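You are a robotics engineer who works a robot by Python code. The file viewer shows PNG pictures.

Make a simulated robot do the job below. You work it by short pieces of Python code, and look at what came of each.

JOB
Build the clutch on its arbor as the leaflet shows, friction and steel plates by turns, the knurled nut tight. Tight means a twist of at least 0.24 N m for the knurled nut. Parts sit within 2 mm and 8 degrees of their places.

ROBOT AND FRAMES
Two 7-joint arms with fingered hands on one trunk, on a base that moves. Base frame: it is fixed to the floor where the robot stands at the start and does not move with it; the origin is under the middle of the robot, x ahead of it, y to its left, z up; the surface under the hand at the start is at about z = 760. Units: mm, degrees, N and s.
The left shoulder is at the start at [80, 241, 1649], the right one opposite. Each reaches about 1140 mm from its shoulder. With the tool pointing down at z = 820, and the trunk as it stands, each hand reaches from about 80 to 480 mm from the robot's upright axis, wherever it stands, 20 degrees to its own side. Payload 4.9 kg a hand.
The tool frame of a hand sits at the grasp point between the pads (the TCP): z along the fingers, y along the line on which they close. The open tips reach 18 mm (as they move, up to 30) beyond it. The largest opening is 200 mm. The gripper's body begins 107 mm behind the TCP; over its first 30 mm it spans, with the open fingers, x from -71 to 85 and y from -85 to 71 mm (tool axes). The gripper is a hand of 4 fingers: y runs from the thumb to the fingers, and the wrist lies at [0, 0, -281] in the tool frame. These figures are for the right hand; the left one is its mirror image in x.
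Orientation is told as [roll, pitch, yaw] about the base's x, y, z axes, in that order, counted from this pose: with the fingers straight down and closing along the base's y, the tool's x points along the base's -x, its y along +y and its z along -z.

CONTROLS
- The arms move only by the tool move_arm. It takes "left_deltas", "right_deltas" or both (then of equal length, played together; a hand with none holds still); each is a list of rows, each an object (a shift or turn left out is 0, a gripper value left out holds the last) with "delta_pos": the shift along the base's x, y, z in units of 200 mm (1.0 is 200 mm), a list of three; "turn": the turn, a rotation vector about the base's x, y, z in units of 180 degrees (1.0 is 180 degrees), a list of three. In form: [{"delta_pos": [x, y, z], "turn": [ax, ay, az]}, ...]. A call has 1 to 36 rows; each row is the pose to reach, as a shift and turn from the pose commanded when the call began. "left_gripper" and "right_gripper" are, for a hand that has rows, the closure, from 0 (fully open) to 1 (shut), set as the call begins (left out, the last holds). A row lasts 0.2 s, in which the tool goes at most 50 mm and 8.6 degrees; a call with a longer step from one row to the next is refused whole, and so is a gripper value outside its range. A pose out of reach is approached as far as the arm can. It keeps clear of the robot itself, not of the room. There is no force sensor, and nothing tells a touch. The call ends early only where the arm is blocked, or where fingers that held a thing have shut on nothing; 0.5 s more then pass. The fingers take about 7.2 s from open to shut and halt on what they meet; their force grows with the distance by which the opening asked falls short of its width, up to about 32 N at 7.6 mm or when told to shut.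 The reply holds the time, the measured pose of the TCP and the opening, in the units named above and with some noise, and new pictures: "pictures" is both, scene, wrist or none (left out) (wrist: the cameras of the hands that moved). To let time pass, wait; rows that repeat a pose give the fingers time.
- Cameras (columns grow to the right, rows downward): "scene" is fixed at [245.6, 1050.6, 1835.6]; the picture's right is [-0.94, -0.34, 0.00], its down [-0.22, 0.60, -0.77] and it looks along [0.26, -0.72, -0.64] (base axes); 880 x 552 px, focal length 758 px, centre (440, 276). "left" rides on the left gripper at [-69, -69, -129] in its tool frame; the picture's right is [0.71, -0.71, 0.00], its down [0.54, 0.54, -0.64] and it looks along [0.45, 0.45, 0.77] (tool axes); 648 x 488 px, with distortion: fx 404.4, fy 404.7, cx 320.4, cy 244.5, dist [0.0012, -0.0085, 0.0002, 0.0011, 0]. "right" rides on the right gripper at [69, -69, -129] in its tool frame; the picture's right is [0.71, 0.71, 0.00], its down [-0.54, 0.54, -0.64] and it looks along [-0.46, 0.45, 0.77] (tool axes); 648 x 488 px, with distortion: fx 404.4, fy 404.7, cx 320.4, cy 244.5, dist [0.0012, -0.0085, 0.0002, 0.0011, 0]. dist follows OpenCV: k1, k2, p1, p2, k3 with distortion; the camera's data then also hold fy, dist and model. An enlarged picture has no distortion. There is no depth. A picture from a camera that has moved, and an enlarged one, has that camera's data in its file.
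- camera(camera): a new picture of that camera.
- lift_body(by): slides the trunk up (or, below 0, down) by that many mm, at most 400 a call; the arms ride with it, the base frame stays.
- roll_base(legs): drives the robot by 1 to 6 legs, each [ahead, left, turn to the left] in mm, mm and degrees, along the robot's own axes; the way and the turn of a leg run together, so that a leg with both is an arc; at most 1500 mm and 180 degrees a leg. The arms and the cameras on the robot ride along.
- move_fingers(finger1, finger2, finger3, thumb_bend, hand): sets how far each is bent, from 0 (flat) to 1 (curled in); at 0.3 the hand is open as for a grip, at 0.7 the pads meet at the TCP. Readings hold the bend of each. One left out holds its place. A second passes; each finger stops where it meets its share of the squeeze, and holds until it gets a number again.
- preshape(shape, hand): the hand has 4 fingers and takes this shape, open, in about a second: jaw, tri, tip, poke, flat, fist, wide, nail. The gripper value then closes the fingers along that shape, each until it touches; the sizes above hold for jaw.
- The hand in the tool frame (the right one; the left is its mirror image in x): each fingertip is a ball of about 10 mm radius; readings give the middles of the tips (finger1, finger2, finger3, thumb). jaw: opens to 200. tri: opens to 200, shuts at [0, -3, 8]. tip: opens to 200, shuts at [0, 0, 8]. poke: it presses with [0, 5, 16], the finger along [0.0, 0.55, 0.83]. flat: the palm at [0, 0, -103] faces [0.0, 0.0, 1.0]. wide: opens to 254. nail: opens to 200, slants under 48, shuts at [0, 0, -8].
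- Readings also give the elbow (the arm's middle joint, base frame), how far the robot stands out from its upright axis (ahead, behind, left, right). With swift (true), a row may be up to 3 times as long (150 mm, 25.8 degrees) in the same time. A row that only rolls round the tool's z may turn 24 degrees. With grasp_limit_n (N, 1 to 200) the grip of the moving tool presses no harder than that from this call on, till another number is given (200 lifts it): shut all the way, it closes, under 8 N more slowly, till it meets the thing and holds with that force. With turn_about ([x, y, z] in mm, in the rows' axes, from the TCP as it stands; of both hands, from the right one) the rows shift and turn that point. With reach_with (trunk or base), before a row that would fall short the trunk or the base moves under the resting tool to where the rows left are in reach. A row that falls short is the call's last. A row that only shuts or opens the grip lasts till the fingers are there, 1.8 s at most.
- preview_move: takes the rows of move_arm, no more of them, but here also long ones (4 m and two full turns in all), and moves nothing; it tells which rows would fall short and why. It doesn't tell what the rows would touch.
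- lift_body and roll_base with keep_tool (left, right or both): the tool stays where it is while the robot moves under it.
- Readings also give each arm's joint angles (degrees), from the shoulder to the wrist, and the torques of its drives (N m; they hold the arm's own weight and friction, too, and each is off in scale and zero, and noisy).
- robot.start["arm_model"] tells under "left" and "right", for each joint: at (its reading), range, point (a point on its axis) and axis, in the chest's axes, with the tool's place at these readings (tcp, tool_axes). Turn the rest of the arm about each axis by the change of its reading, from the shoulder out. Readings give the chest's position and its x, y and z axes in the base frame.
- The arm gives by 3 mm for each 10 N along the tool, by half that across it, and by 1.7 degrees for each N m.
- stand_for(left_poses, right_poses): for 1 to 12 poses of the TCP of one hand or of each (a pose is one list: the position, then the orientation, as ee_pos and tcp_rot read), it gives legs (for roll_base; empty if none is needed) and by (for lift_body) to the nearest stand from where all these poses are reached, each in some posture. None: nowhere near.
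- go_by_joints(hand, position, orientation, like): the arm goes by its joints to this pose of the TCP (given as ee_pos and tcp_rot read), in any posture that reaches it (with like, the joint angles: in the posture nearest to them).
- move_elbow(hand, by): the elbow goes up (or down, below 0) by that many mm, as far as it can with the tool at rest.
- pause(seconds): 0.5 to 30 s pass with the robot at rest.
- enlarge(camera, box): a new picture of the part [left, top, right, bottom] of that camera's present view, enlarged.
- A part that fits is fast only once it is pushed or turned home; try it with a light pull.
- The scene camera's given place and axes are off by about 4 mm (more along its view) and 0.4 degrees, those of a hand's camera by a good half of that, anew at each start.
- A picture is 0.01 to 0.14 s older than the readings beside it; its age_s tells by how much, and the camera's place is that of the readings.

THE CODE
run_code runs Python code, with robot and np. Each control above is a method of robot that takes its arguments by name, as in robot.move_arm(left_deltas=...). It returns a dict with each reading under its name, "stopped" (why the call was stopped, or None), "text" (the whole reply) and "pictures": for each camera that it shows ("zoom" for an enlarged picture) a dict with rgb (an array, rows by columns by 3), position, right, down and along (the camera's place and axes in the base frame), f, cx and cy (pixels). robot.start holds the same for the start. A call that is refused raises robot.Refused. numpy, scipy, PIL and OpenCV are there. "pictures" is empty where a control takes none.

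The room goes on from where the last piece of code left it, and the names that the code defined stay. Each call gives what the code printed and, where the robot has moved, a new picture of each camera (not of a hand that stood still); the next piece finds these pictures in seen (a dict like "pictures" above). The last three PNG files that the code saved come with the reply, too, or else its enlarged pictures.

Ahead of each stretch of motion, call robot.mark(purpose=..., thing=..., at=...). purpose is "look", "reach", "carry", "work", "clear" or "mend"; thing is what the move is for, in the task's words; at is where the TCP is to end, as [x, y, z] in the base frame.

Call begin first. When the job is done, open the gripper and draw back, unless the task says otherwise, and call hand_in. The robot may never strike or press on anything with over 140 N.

Request:
begin()

```text
The code runs in /workdir/runs/start0.
time_s: 0.0
left_ee_pos: [496.2, -23.3, 1063.3]
left_tcp_rot: [0.2, 0.1, 0.1]
left_finger_gap: 200.0
left_shape: jaw
left_bend: [0.3, 0.3, 0.3, 0.3]
left_fingertips: [[-110.6, -0.3, 8.3], [0.2, 110.7, 7.7], [110.1, 0.0, 8.1], [-0.6, -110.3, 8.0]]
left_joint angles: [-30.3, 7.3, -2.3, 107.4, 0.3, -114.6, 122.8]
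left_joint torques: [-0.69, 21.83, -1.37, 11.66, 0.23, 0.22, 0.1]
left_elbow: [161.6, 193.4, 1210.9]
right_ee_pos: [478.7, -481.2, 1055.6]
right_tcp_rot: [0.0, 0.1, 0.0]
right_finger_gap: 199.9
right_shape: jaw
right_bend: [0.3, 0.3, 0.3, 0.3]
right_fingertips: [[109.3, -0.4, 8.4], [0.2, 108.8, 7.2], [-108.5, 0.4, 8.2], [-0.4, -109.7, 7.8]]
right_joint angles: [19.2, 3.5, 12.3, 111.0, -0.8, -114.4, -121.9]
right_joint torques: [0.73, 18.69, -0.45, 12.29, -0.1, 0.01, 0.01]
right_elbow: [143.1, -275.9, 1205.3]
trunk travel left (down, up): [-667.0, 173.0]
robot x, y, heading: [0.7, 2.3, 0.1]
stands out: [618.0, 300.0, 346.0, 601.0]
chest position: [3.7, -1.4, 1650.5]
chest axes: [[1.0, 0.0, -0.0028], [0.0, 1.0, 0.0013], [0.0028, -0.0013, 1.0]]
at 0 s; pictures: scene, right, left
```

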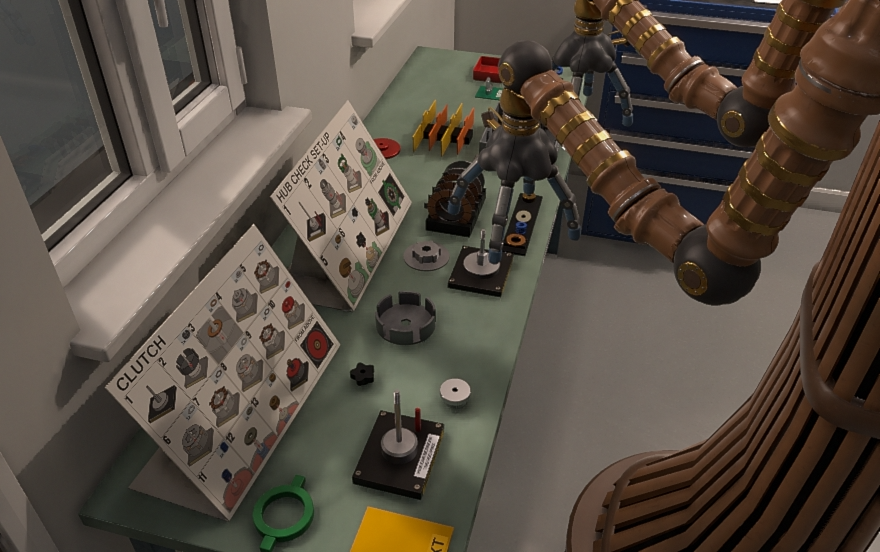

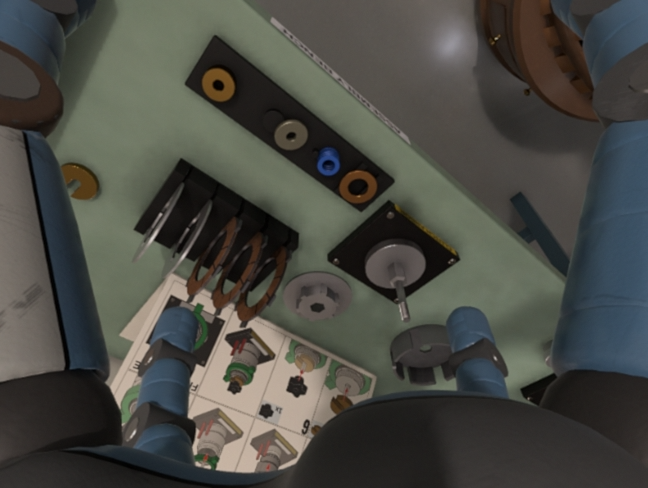

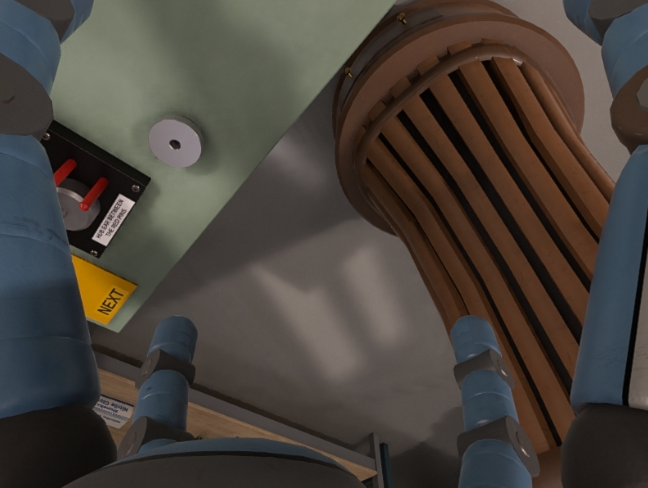

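```python
print(robot.start.keys())
for k,v in robot.start['pictures'].items():
    print(k,{a:b for a,b in v.items() if a!='rgb'})
print(robot.start['arm_model'])
r=robot.enlarge(camera='scene',box=[100,220,350,520])
print(r['text'])
print({a:b for a,b in r['pictures']['zoom'].items() if a!='rgb'}, r['pictures']['zoom']['rgb'].shape)
```

```text
dict_keys(['stopped', 'text', 'time_s', 'left_ee_pos', 'left_tcp_rot', 'left_finger_gap', 'left_shape', 'left_bend', 'left_fingertips', 'left_joint angles', 'left_joint torques', 'left_elbow', 'right_ee_pos', 'right_tcp_rot', 'right_finger_gap', 'right_shape', 'right_bend', 'right_fingertips', 'right_joint angles', 'right_joint torques', 'right_elbow', 'trunk travel left (down, up)', 'robot x, y, heading', 'stands out', 'chest position', 'chest axes', 'pictures', 'arm_model'])
scene {'position': array([ 245.6, 1050.6, 1835.6]), 'right': array([-0.939 , -0.3439,  0.    ]), 'down': array([-0.2193,  0.5987, -0.7704]), 'along': array([ 0.2649, -0.7234, -0.6376]), 'f': 758.3, 'cx': 440.0, 'cy': 276.0, 'age_s': 0.094}
right {'position': array([ 409.5, -548.4, 1185.3]), 'right': array([-0.7067,  0.7075,  0.0008]), 'down': array([0.542 , 0.5405, 0.6435]), 'along': array([ 0.4549,  0.4552, -0.7654]), 'f': 404.4, 'cx': 320.4, 'cy': 244.5, 'fy': 404.7, 'dist': array([ 0.0012, -0.0085,  0.0002,  0.0011,  0.    ]), 'model': 'radial', 'age_s': 0.078}
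left {'position': array([ 567. ,  -93.9, 1192.3]), 'right': array([-7.073e-01, -7.069e-01, -2.000e-04]), 'down': array([-0.5409,  0.541 ,  0.6441]), 'along': array([-0.4552,  0.4557, -0.765 ]), 'f': 404.4, 'cx': 320.4, 'cy': 244.5, 'fy': 404.7, 'dist': array([ 0.0012, -0.0085,  0.0002,  0.0011,  0.    ]), 'model': 'radial', 'age_s': 0.094}
{'left': {'at': [-30.32, 7.27, -2.34, 107.4, 0.28, -114.56, 122.76], 'range': [[-107.0, 107.0], [-66.0, 124.0], [-147.0, 147.0], [2.0, 147.0], [-164.0, 164.0], [-115.0, 115.0], [-172.0, 172.0]], 'point': [[75.1, 243.3, 110.3], [75.4, 243.1, 0.0], [90.4, 234.4, -133.0], [160.0, 191.8, -438.0], [275.6, 117.7, -420.1], [489.8, -20.2, -302.2], [490.1, -20.3, -372.2]], 'axis': [[-0.0028, 0.0013, 1.0], [-0.5048, -0.8632, -0.0002], [-0.1119, 0.0652, 0.9916], [-0.5393, -0.8421, -0.0055], [-0.763, 0.4914, -0.42], [-0.541, -0.841, -0.0011], [-0.0046, 0.0017, 1.0]], 'slides': [False, False, False, False, False, False, False], 'tcp': [491.1, -20.7, -583.0], 'tool_axes': [[-1.0, -0.0001, -0.0046], [-0.0001, 1.0, -0.0017], [0.0046, -0.0017, -1.0]]}, 'right': {'at': [19.25, 3.53, 12.33, 111.01, -0.79, -114.35, -121.89], 'range': [[-107.0, 107.0], [-66.0, 124.0], [-147.0, 147.0], [2.0, 147.0], [-164.0, 164.0], [-115.0, 115.0], [-172.0, 172.0]], 'point': [[75.1, -238.6, 111.0], [75.4, -238.7, 0.7], [83.6, -241.6, -133.2], [137.8, -270.1, -443.0], [254.7, -342.1, -425.6], [471.3, -477.0, -308.6], [471.6, -477.1, -378.6]], 'axis': [[0.0028, -0.0013, -1.0], [-0.3297, -0.9441, 0.0003], [0.0608, -0.0216, -0.9979], [-0.5233, -0.852, -0.0134], [0.7717, -0.4805, 0.4167], [-0.5282, -0.8491, -0.001], [0.0046, -0.0017, -1.0]], 'slides': [False, False, False, False, False, False, False], 'tcp': [472.6, -477.5, -589.3], 'tool_axes': [[-1.0, 0.0, -0.0046], [0.0, 1.0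, -0.0017], [0.0046, -0.0017, -1.0]]}}
1.84 times; it has an f, cx and cy of its own
{'position': array([ 245.6, 1050.6, 1835.6]), 'right': array([-0.939 , -0.3439,  0.    ]), 'down': array([-0.2193,  0.5987, -0.7704]), 'along': array([ 0.2649, -0.7234, -0.6376]), 'f': 1395.3, 'cx': 809.6, 'cy': 103.0, 'age_s': 0.094} (552, 880, 3)
at 0 s; pictures: 002_zoom.png
```

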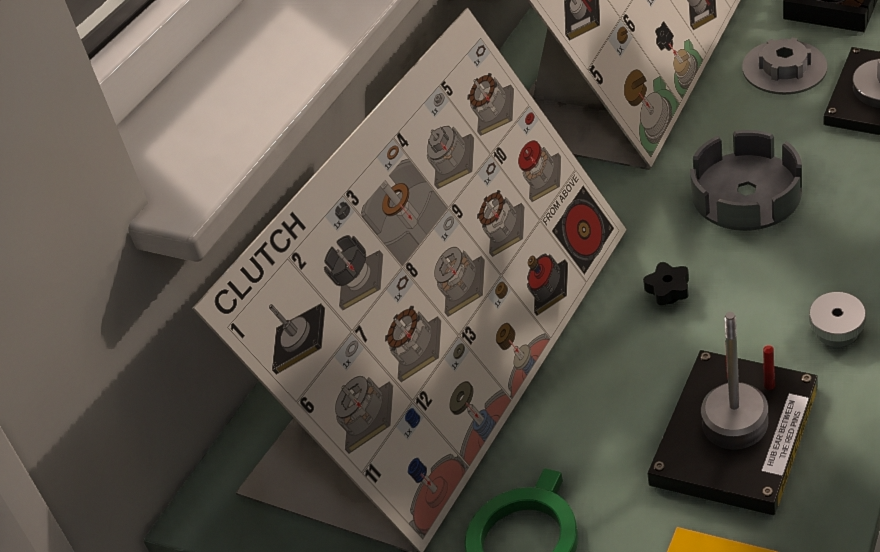

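```python
import cv2
from PIL import Image
S=robot.start['pictures']['scene']
def zoom(cam,box):
    return robot.enlarge(camera=cam,box=list(box))['pictures']['zoom']
def mosaic(cam,box,scale=6):
    # mosaic at 'scale' x of box in the scene picture
    base=robot.camera(camera=cam)['pictures'][cam]
    H,W=base['rgb'].shape[:2]
    tw,th=W/scale,H/scale
    x0,y0,x1,y1=box
    out=np.zeros((int((y1-y0)*scale),int((x1-x0)*scale),3),np.uint8)
    f=base['f']*scale; cx=(base['cx']-x0)*scale; cy=(base['cy']-y0)*scale
    y=y0
    while y<y1:
        x=x0
        while x<x1:
            xx=min(max(x-2,0),W-tw-1);yy=min(max(y-2,0),H-th-1)
            z=zoom(cam,[xx,yy,xx+tw,yy+th])
            s=f/z['f']
            M=np.array([[s,0,cx-s*z['cx']],[0,s,cy-s*z['cy']]])
            w=cv2.warpAffine(z['rgb'],M,(out.shape[1],out.shape[0]))
            m=cv2.warpAffine(np.ones(z['rgb'].shape[:2],np.float32),M,(out.shape[1],out.shape[0]))>0.999
            out[m]=w[m]
            x+=tw-5
        y+=th-5
    d=dict(base); d.update(rgb=out,f=f,cx=cx,cy=cy); d.pop('dist',None); d.pop('fy',None)
    return d
L=mosaic('scene',[100,220,350,525])
Image.fromarray(L['rgb']).save('leaf_raw.png')
src=(np.array([[105.5,386],[254.5,224.5],[339.5,344],[229,519]])-[100,220])*6
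M=cv2.getPerspectiveTransform(src.astype(np.float32),np.array([[0,0],[2000,0],[2000,1400],[0,1400]],np.float32))
R=cv2.warpPerspective(L['rgb'],M,(2000,1400),flags=cv2.INTER_CUBIC)
R=np.clip(R*1.5,0,255).astype(np.uint8)
Image.fromarray(R).save('leaf.png')
```

```text
at 0 s; pictures: leaf_raw.png, leaf.png
```

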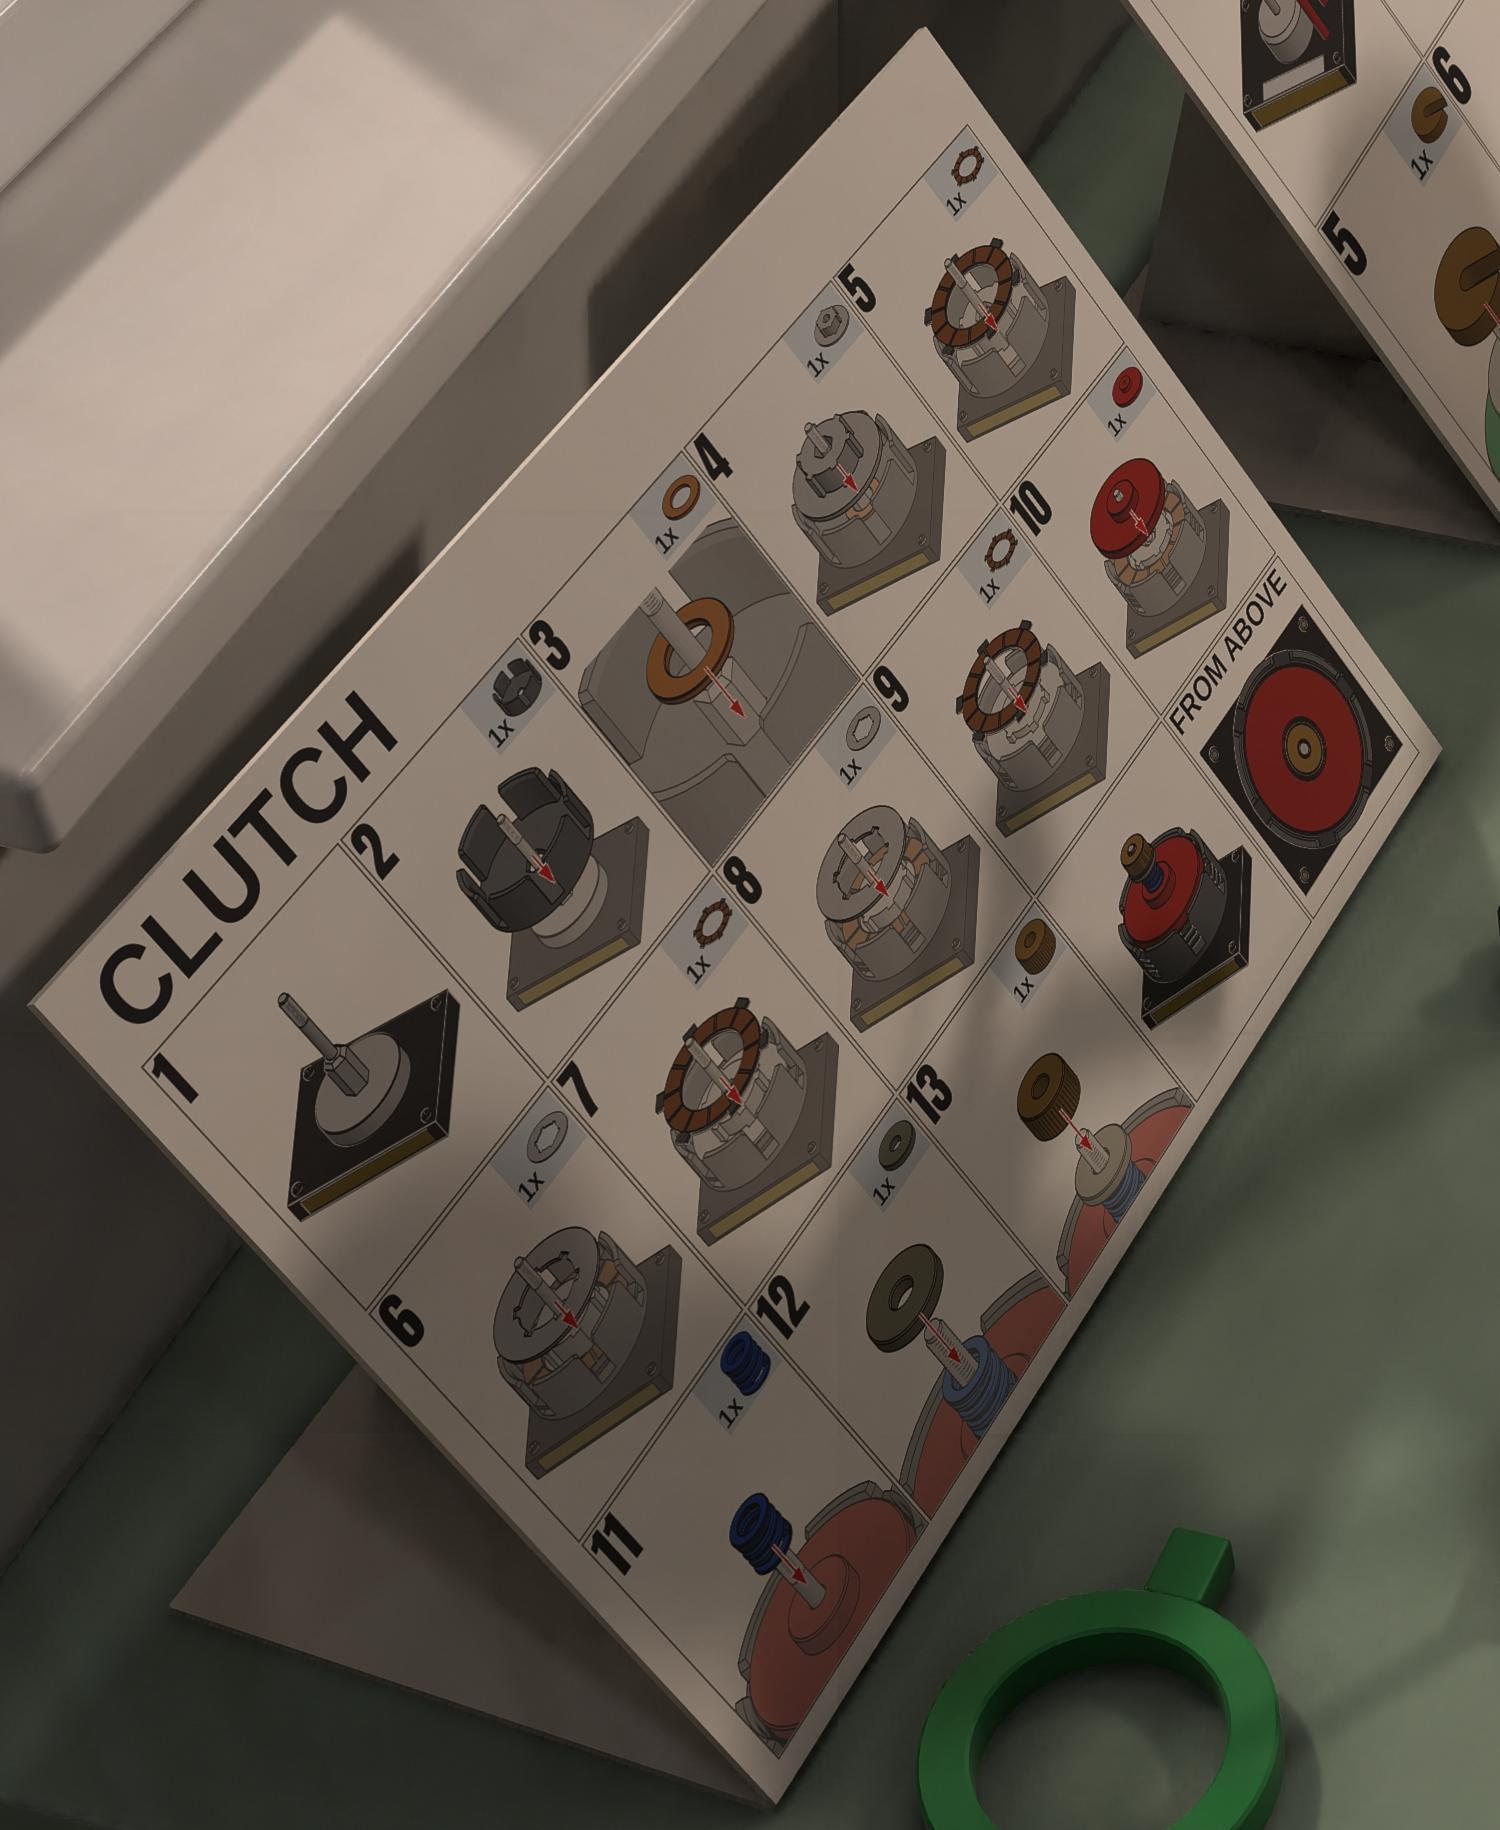

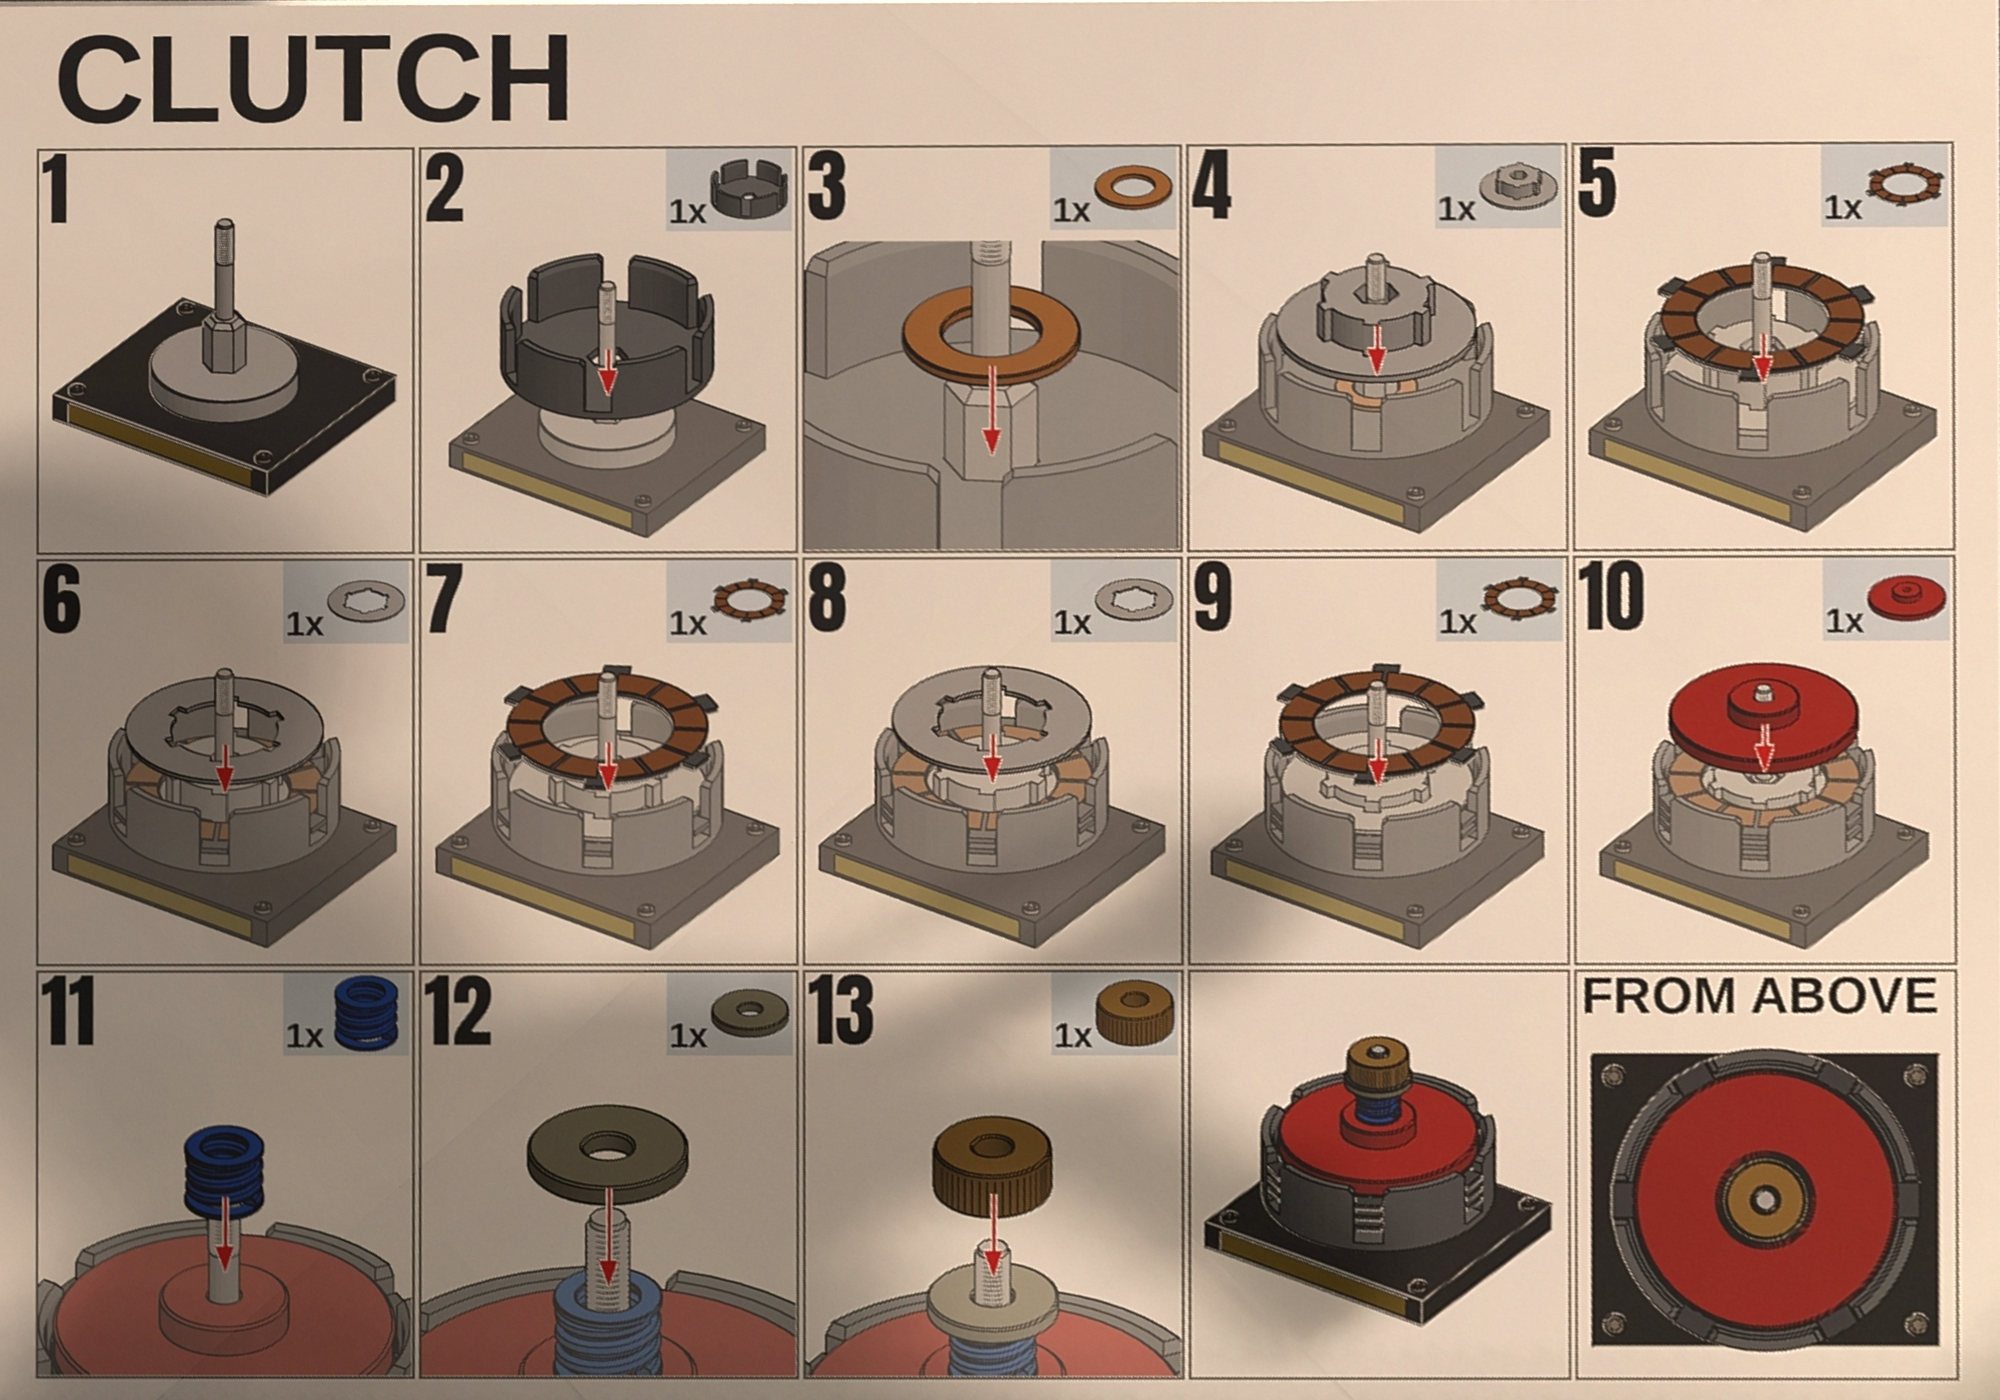

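```python
A=mosaic('scene',[360,150,570,360])
Image.fromarray(np.clip(A['rgb']*1.4,0,255).astype(np.uint8)).save('a.png')
B=mosaic('scene',[340,30,590,200])
Image.fromarray(np.clip(B['rgb']*1.4,0,255).astype(np.uint8)).save('b.png')
C=mosaic('right',[50,20,500,400],scale=4)
Image.fromarray(np.clip(C['rgb']*1.3,0,255).astype(np.uint8)).save('c.png')
```

```text
at 0 s; pictures: a.png, b.png, c.png
```

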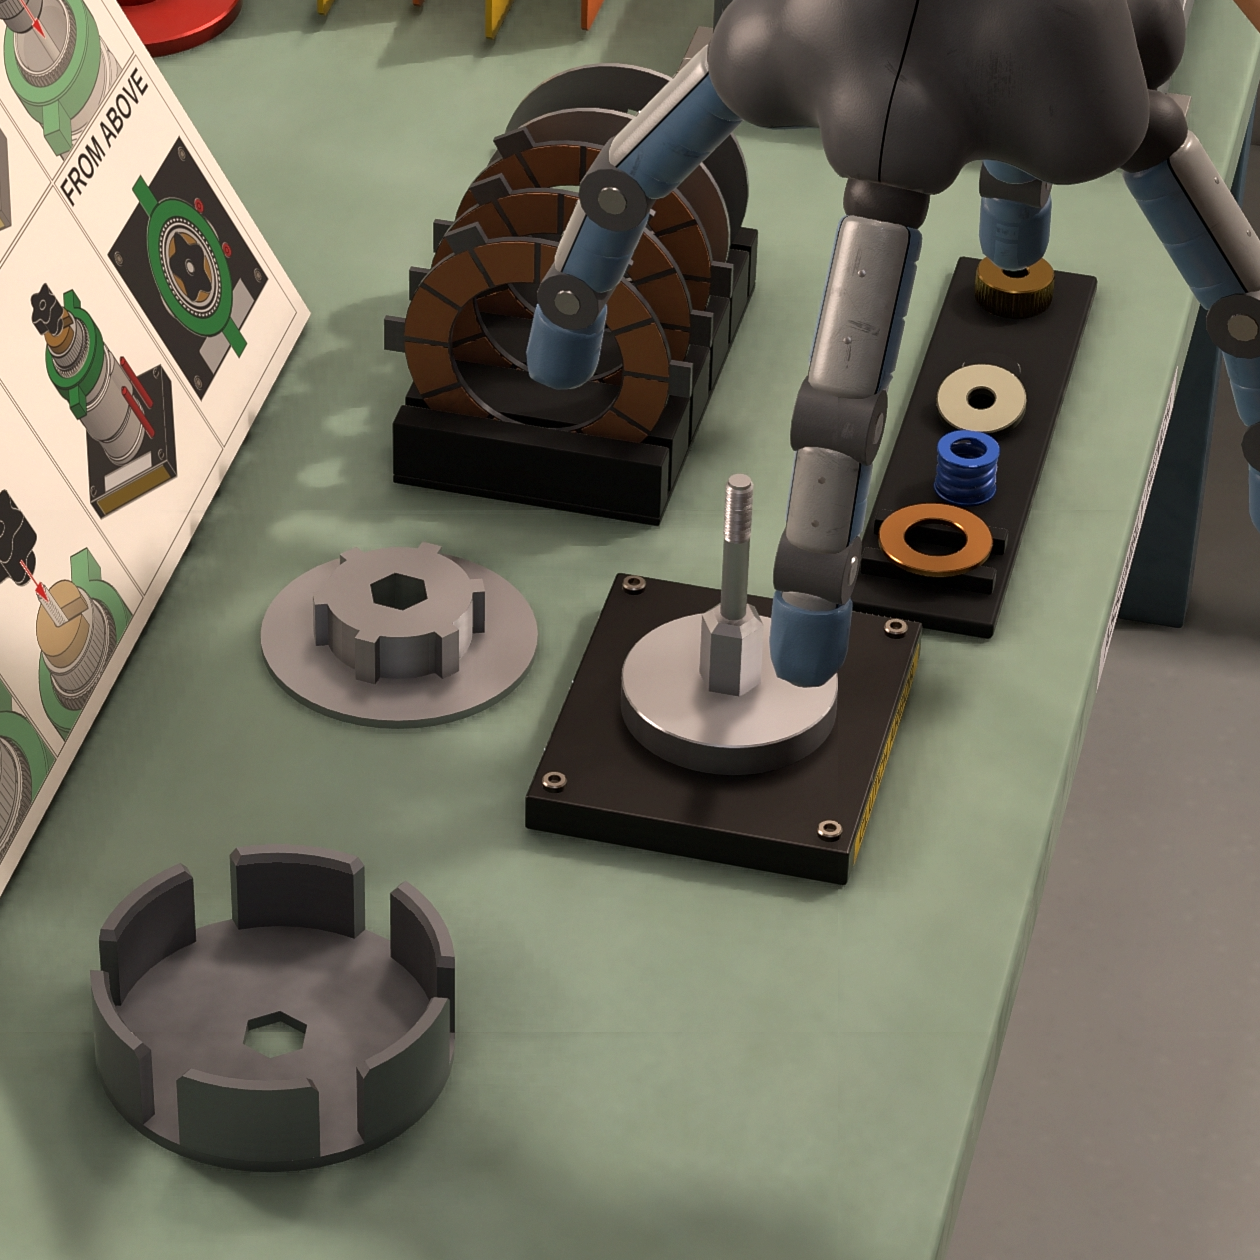

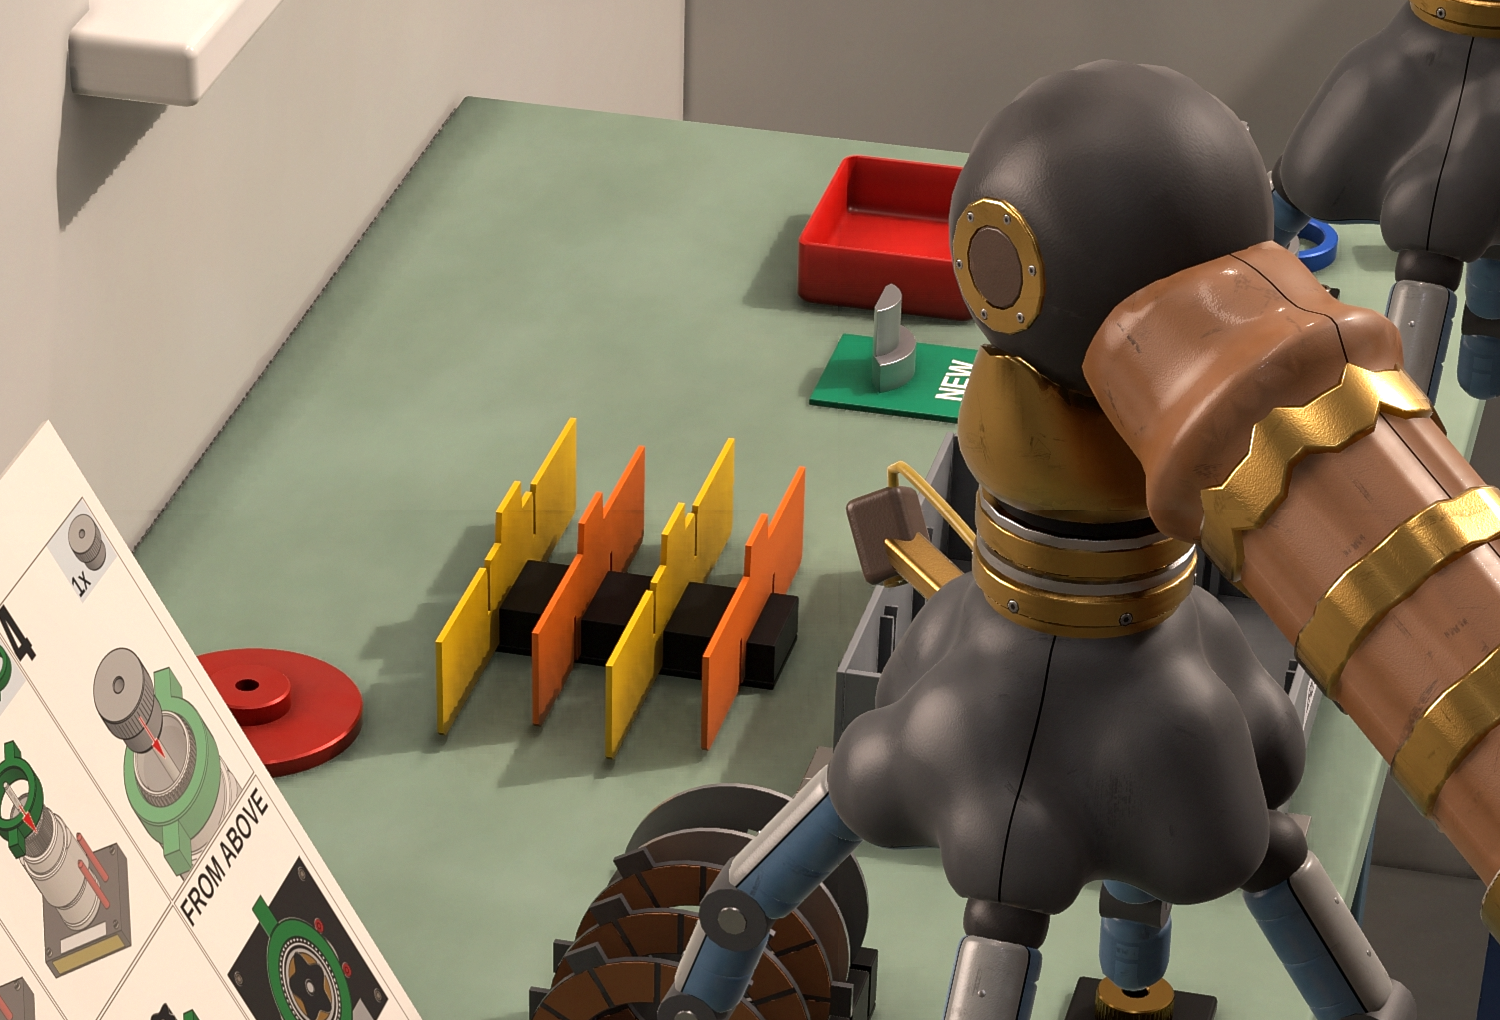

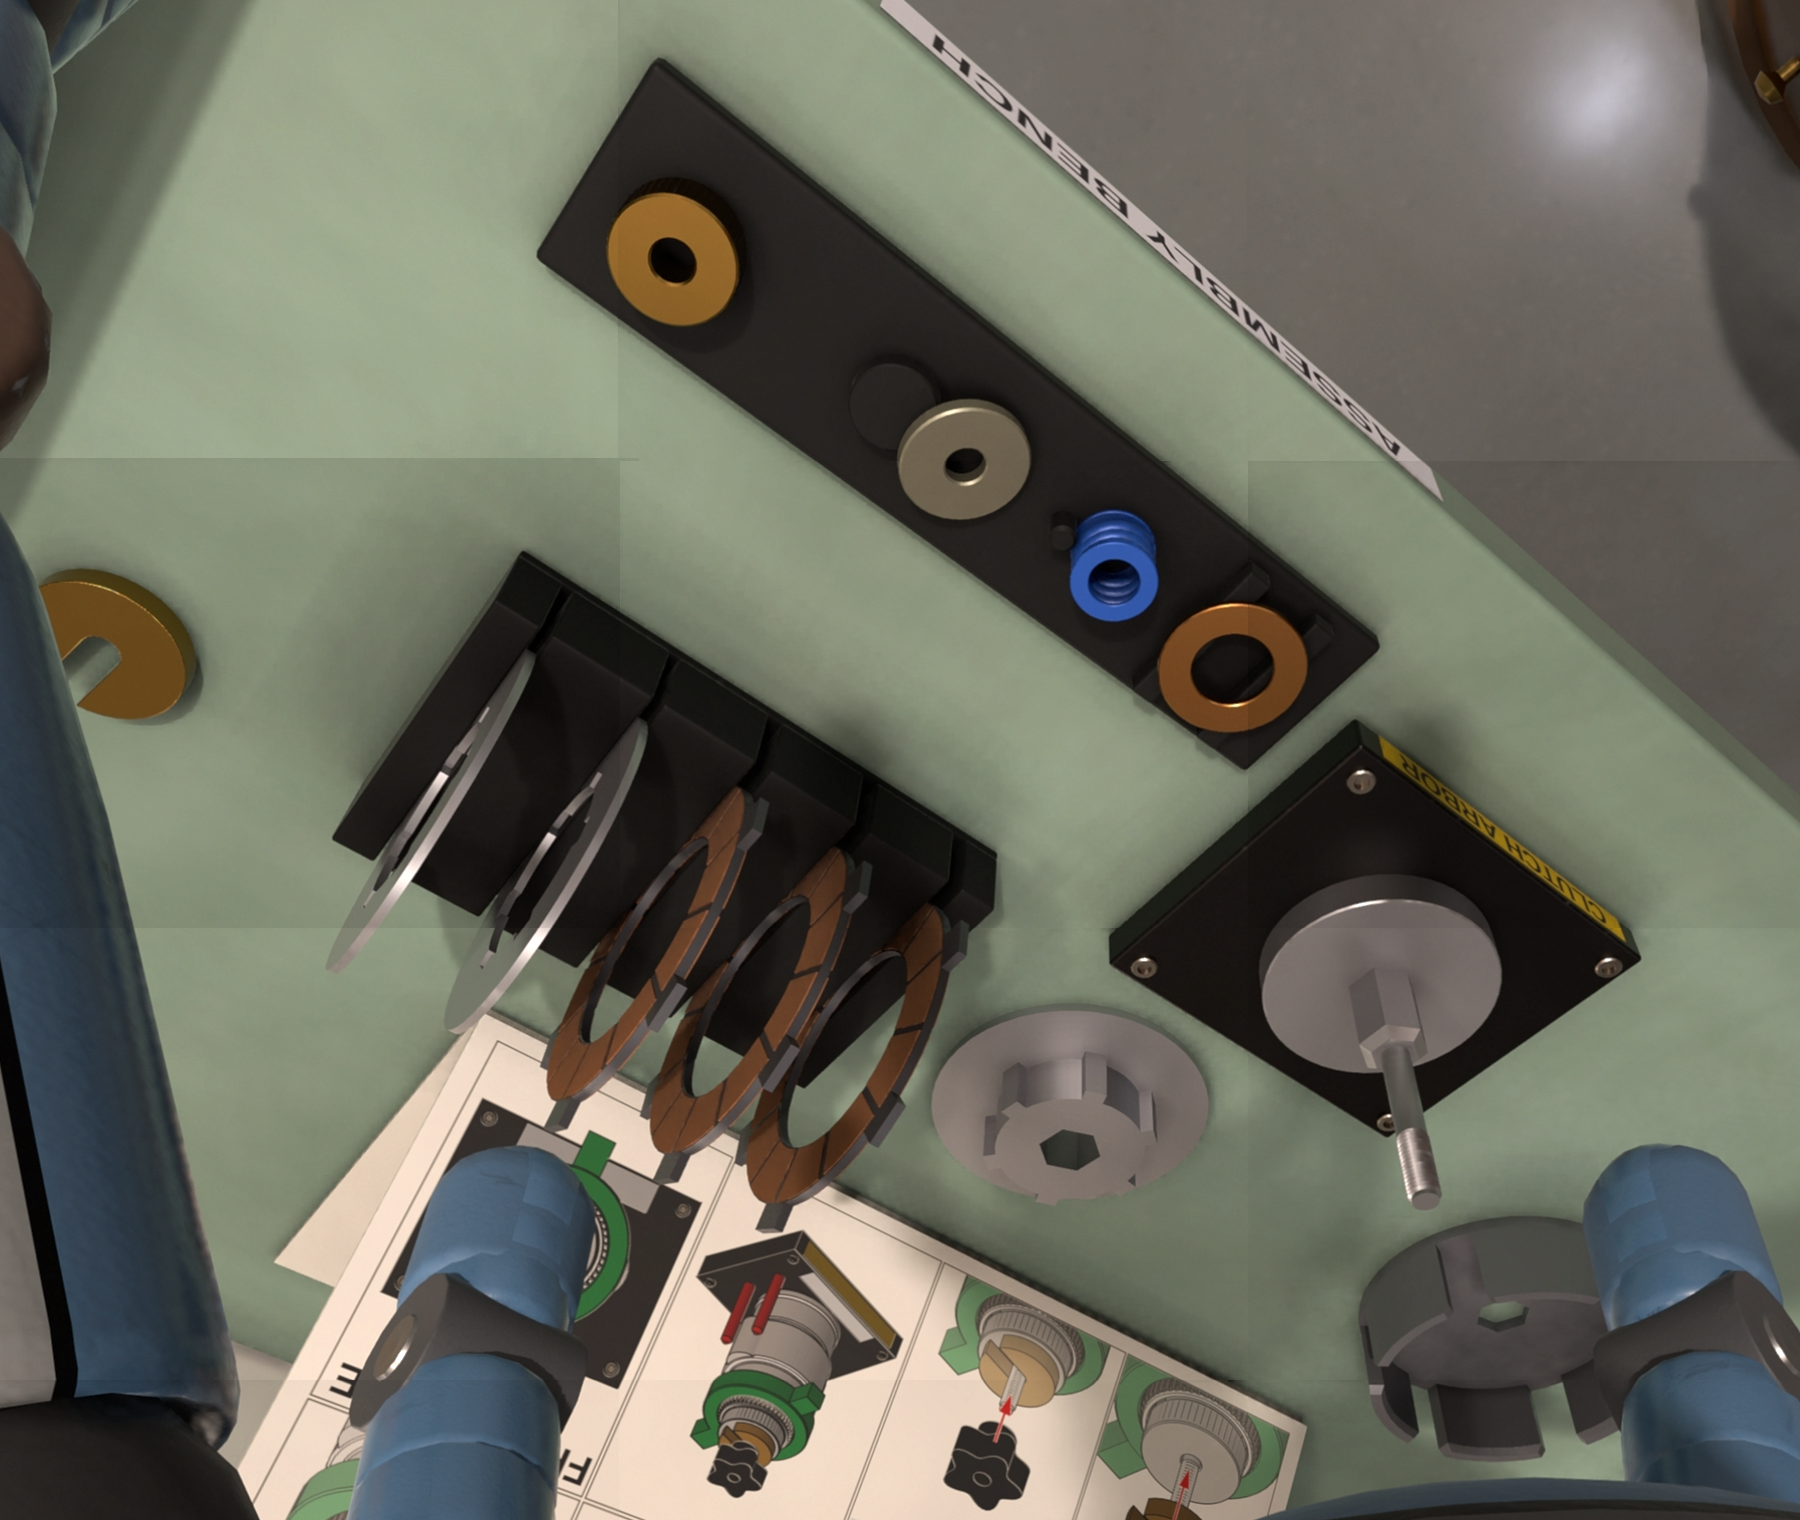

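```python
from scipy.spatial.transform import Rotation as Rot
from scipy.optimize import least_squares
np.set_printoptions(precision=2,suppress=True,linewidth=160)
def ray(c,u,v):
    fy=c.get('fy',c['f'])
    d=np.array(c['along'])+np.array(c['right'])*(u-c['cx'])/c['f']+np.array(c['down'])*(v-c['cy'])/fy
    return np.array(c['position'],float),d/np.linalg.norm(d)
def proj(c,P):
    P=np.atleast_2d(P)-np.array(c['position'])
    z=P@np.array(c['along'])
    return np.stack([c['cx']+c['f']*(P@np.array(c['right']))/z,c['cy']+c.get('fy',c['f'])*(P@np.array(c['down']))/z],1)
def onz(c,u,v,z):
    o,d=ray(c,u,v);return o+d*(z-o[2])/d[2]
def tri(*obs):
    Aa=np.zeros((3,3));b=np.zeros(3);rs=[]
    for c,u,v in obs:
        o,d=ray(c,u,v);Mm=np.eye(3)-np.outer(d,d);Aa+=Mm;b+=Mm@o;rs.append((Mm,o))
    p=np.linalg.solve(Aa,b)
    return p,[Mm@(p-o) for Mm,o in rs]
pts={'arbtop':((739,481),(1424,1198)),'s1':((634,582),(1143,967)),'s2':((896,626),(1361,782)),'s3':((829,828),(1609,968)),'s4':((554,779),(1387,1124)),
'hub':((399,591),(1069,1150)),'bask':((275,1034),(1503,1313)),'thr':((935,537),(1232,668)),'spr':((968,449),(1114,581)),'wash':((981,397),(964,463)),'nut':((1014,272),(673,260))}
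for k,(a,c) in pts.items():
    p,r=tri((A,*a),(C,*c));print(k,p,r[0])
print('red',onz(B,246,685,778))
print({a:b for a,b in C.items() if a!='rgb'})
for i in range(3):
    r=robot.camera(camera='right');print(r['pictures']['right']['position'],r['pictures']['right']['along'])
print(r['text'],r.keys())
```

```text
arbtop [ 606.71 -210.74  877.19] [-2.73  0.28 -1.41]
s1 [ 663.12 -267.7   776.21] [-2.63  0.29 -1.41]
s2 [ 561.1  -276.32  776.33] [-3.06  0.1  -1.04]
s3 [ 550.58 -154.45  776.77] [-3.34  0.07 -1.06]
s4 [ 652.8  -145.81  776.99] [-2.44  0.23 -1.21]
hub [ 743.04 -224.06  782.23] [-2.17  0.37 -1.48]
bask [702.07   0.94 763.06] [-3.07  0.34 -1.65]
thr [ 562.31 -335.76  775.99] [-3.29  0.11 -1.14]
spr [ 563.37 -384.71  784.61] [-3.1   0.12 -1.11]
wash [ 571.   -435.07  774.39] [-3.2   0.14 -1.19]
nut [ 581.09 -523.17  777.38] [-3.14  0.18 -1.28]
red [1035.31 -630.78  778.  ]
{'position': array([ 409.5, -548.4, 1185.3]), 'right': array([-0.71,  0.71,  0.  ]), 'down': array([0.54, 0.54, 0.64]), 'along': array([ 0.45,  0.46, -0.77]), 'f': 1617.6, 'cx': 1081.6, 'cy': 898.0, 'model': 'radial', 'age_s': 0.078}
[ 409.5 -548.4 1185.3] [ 0.45  0.46 -0.77]
[ 409.5 -548.4 1185.3] [ 0.45  0.46 -0.77]
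[ 409.5 -548.4 1185.3] [ 0.45  0.46 -0.77]
taken dict_keys(['stopped', 'text', 'taken', 'pictures'])
at 0 s; pictures: none, as the robot has not moved
```

```python
def save(c,name,g=1.35):
    im=c['rgb'] if isinstance(c,dict) else c
    Image.fromarray(np.clip(im.astype(float)*g,0,255).astype(np.uint8)).save(name)
D=mosaic('scene',[430,90,650,280]);save(D,'a.png')
E=mosaic('right',[270,190,480,400]);save(E,'b.png')
F=mosaic('right',[120,140,320,340]);save(F,'c.png',1.8)
```

```text
at 0 s; pictures: a.png, b.png, c.png
```

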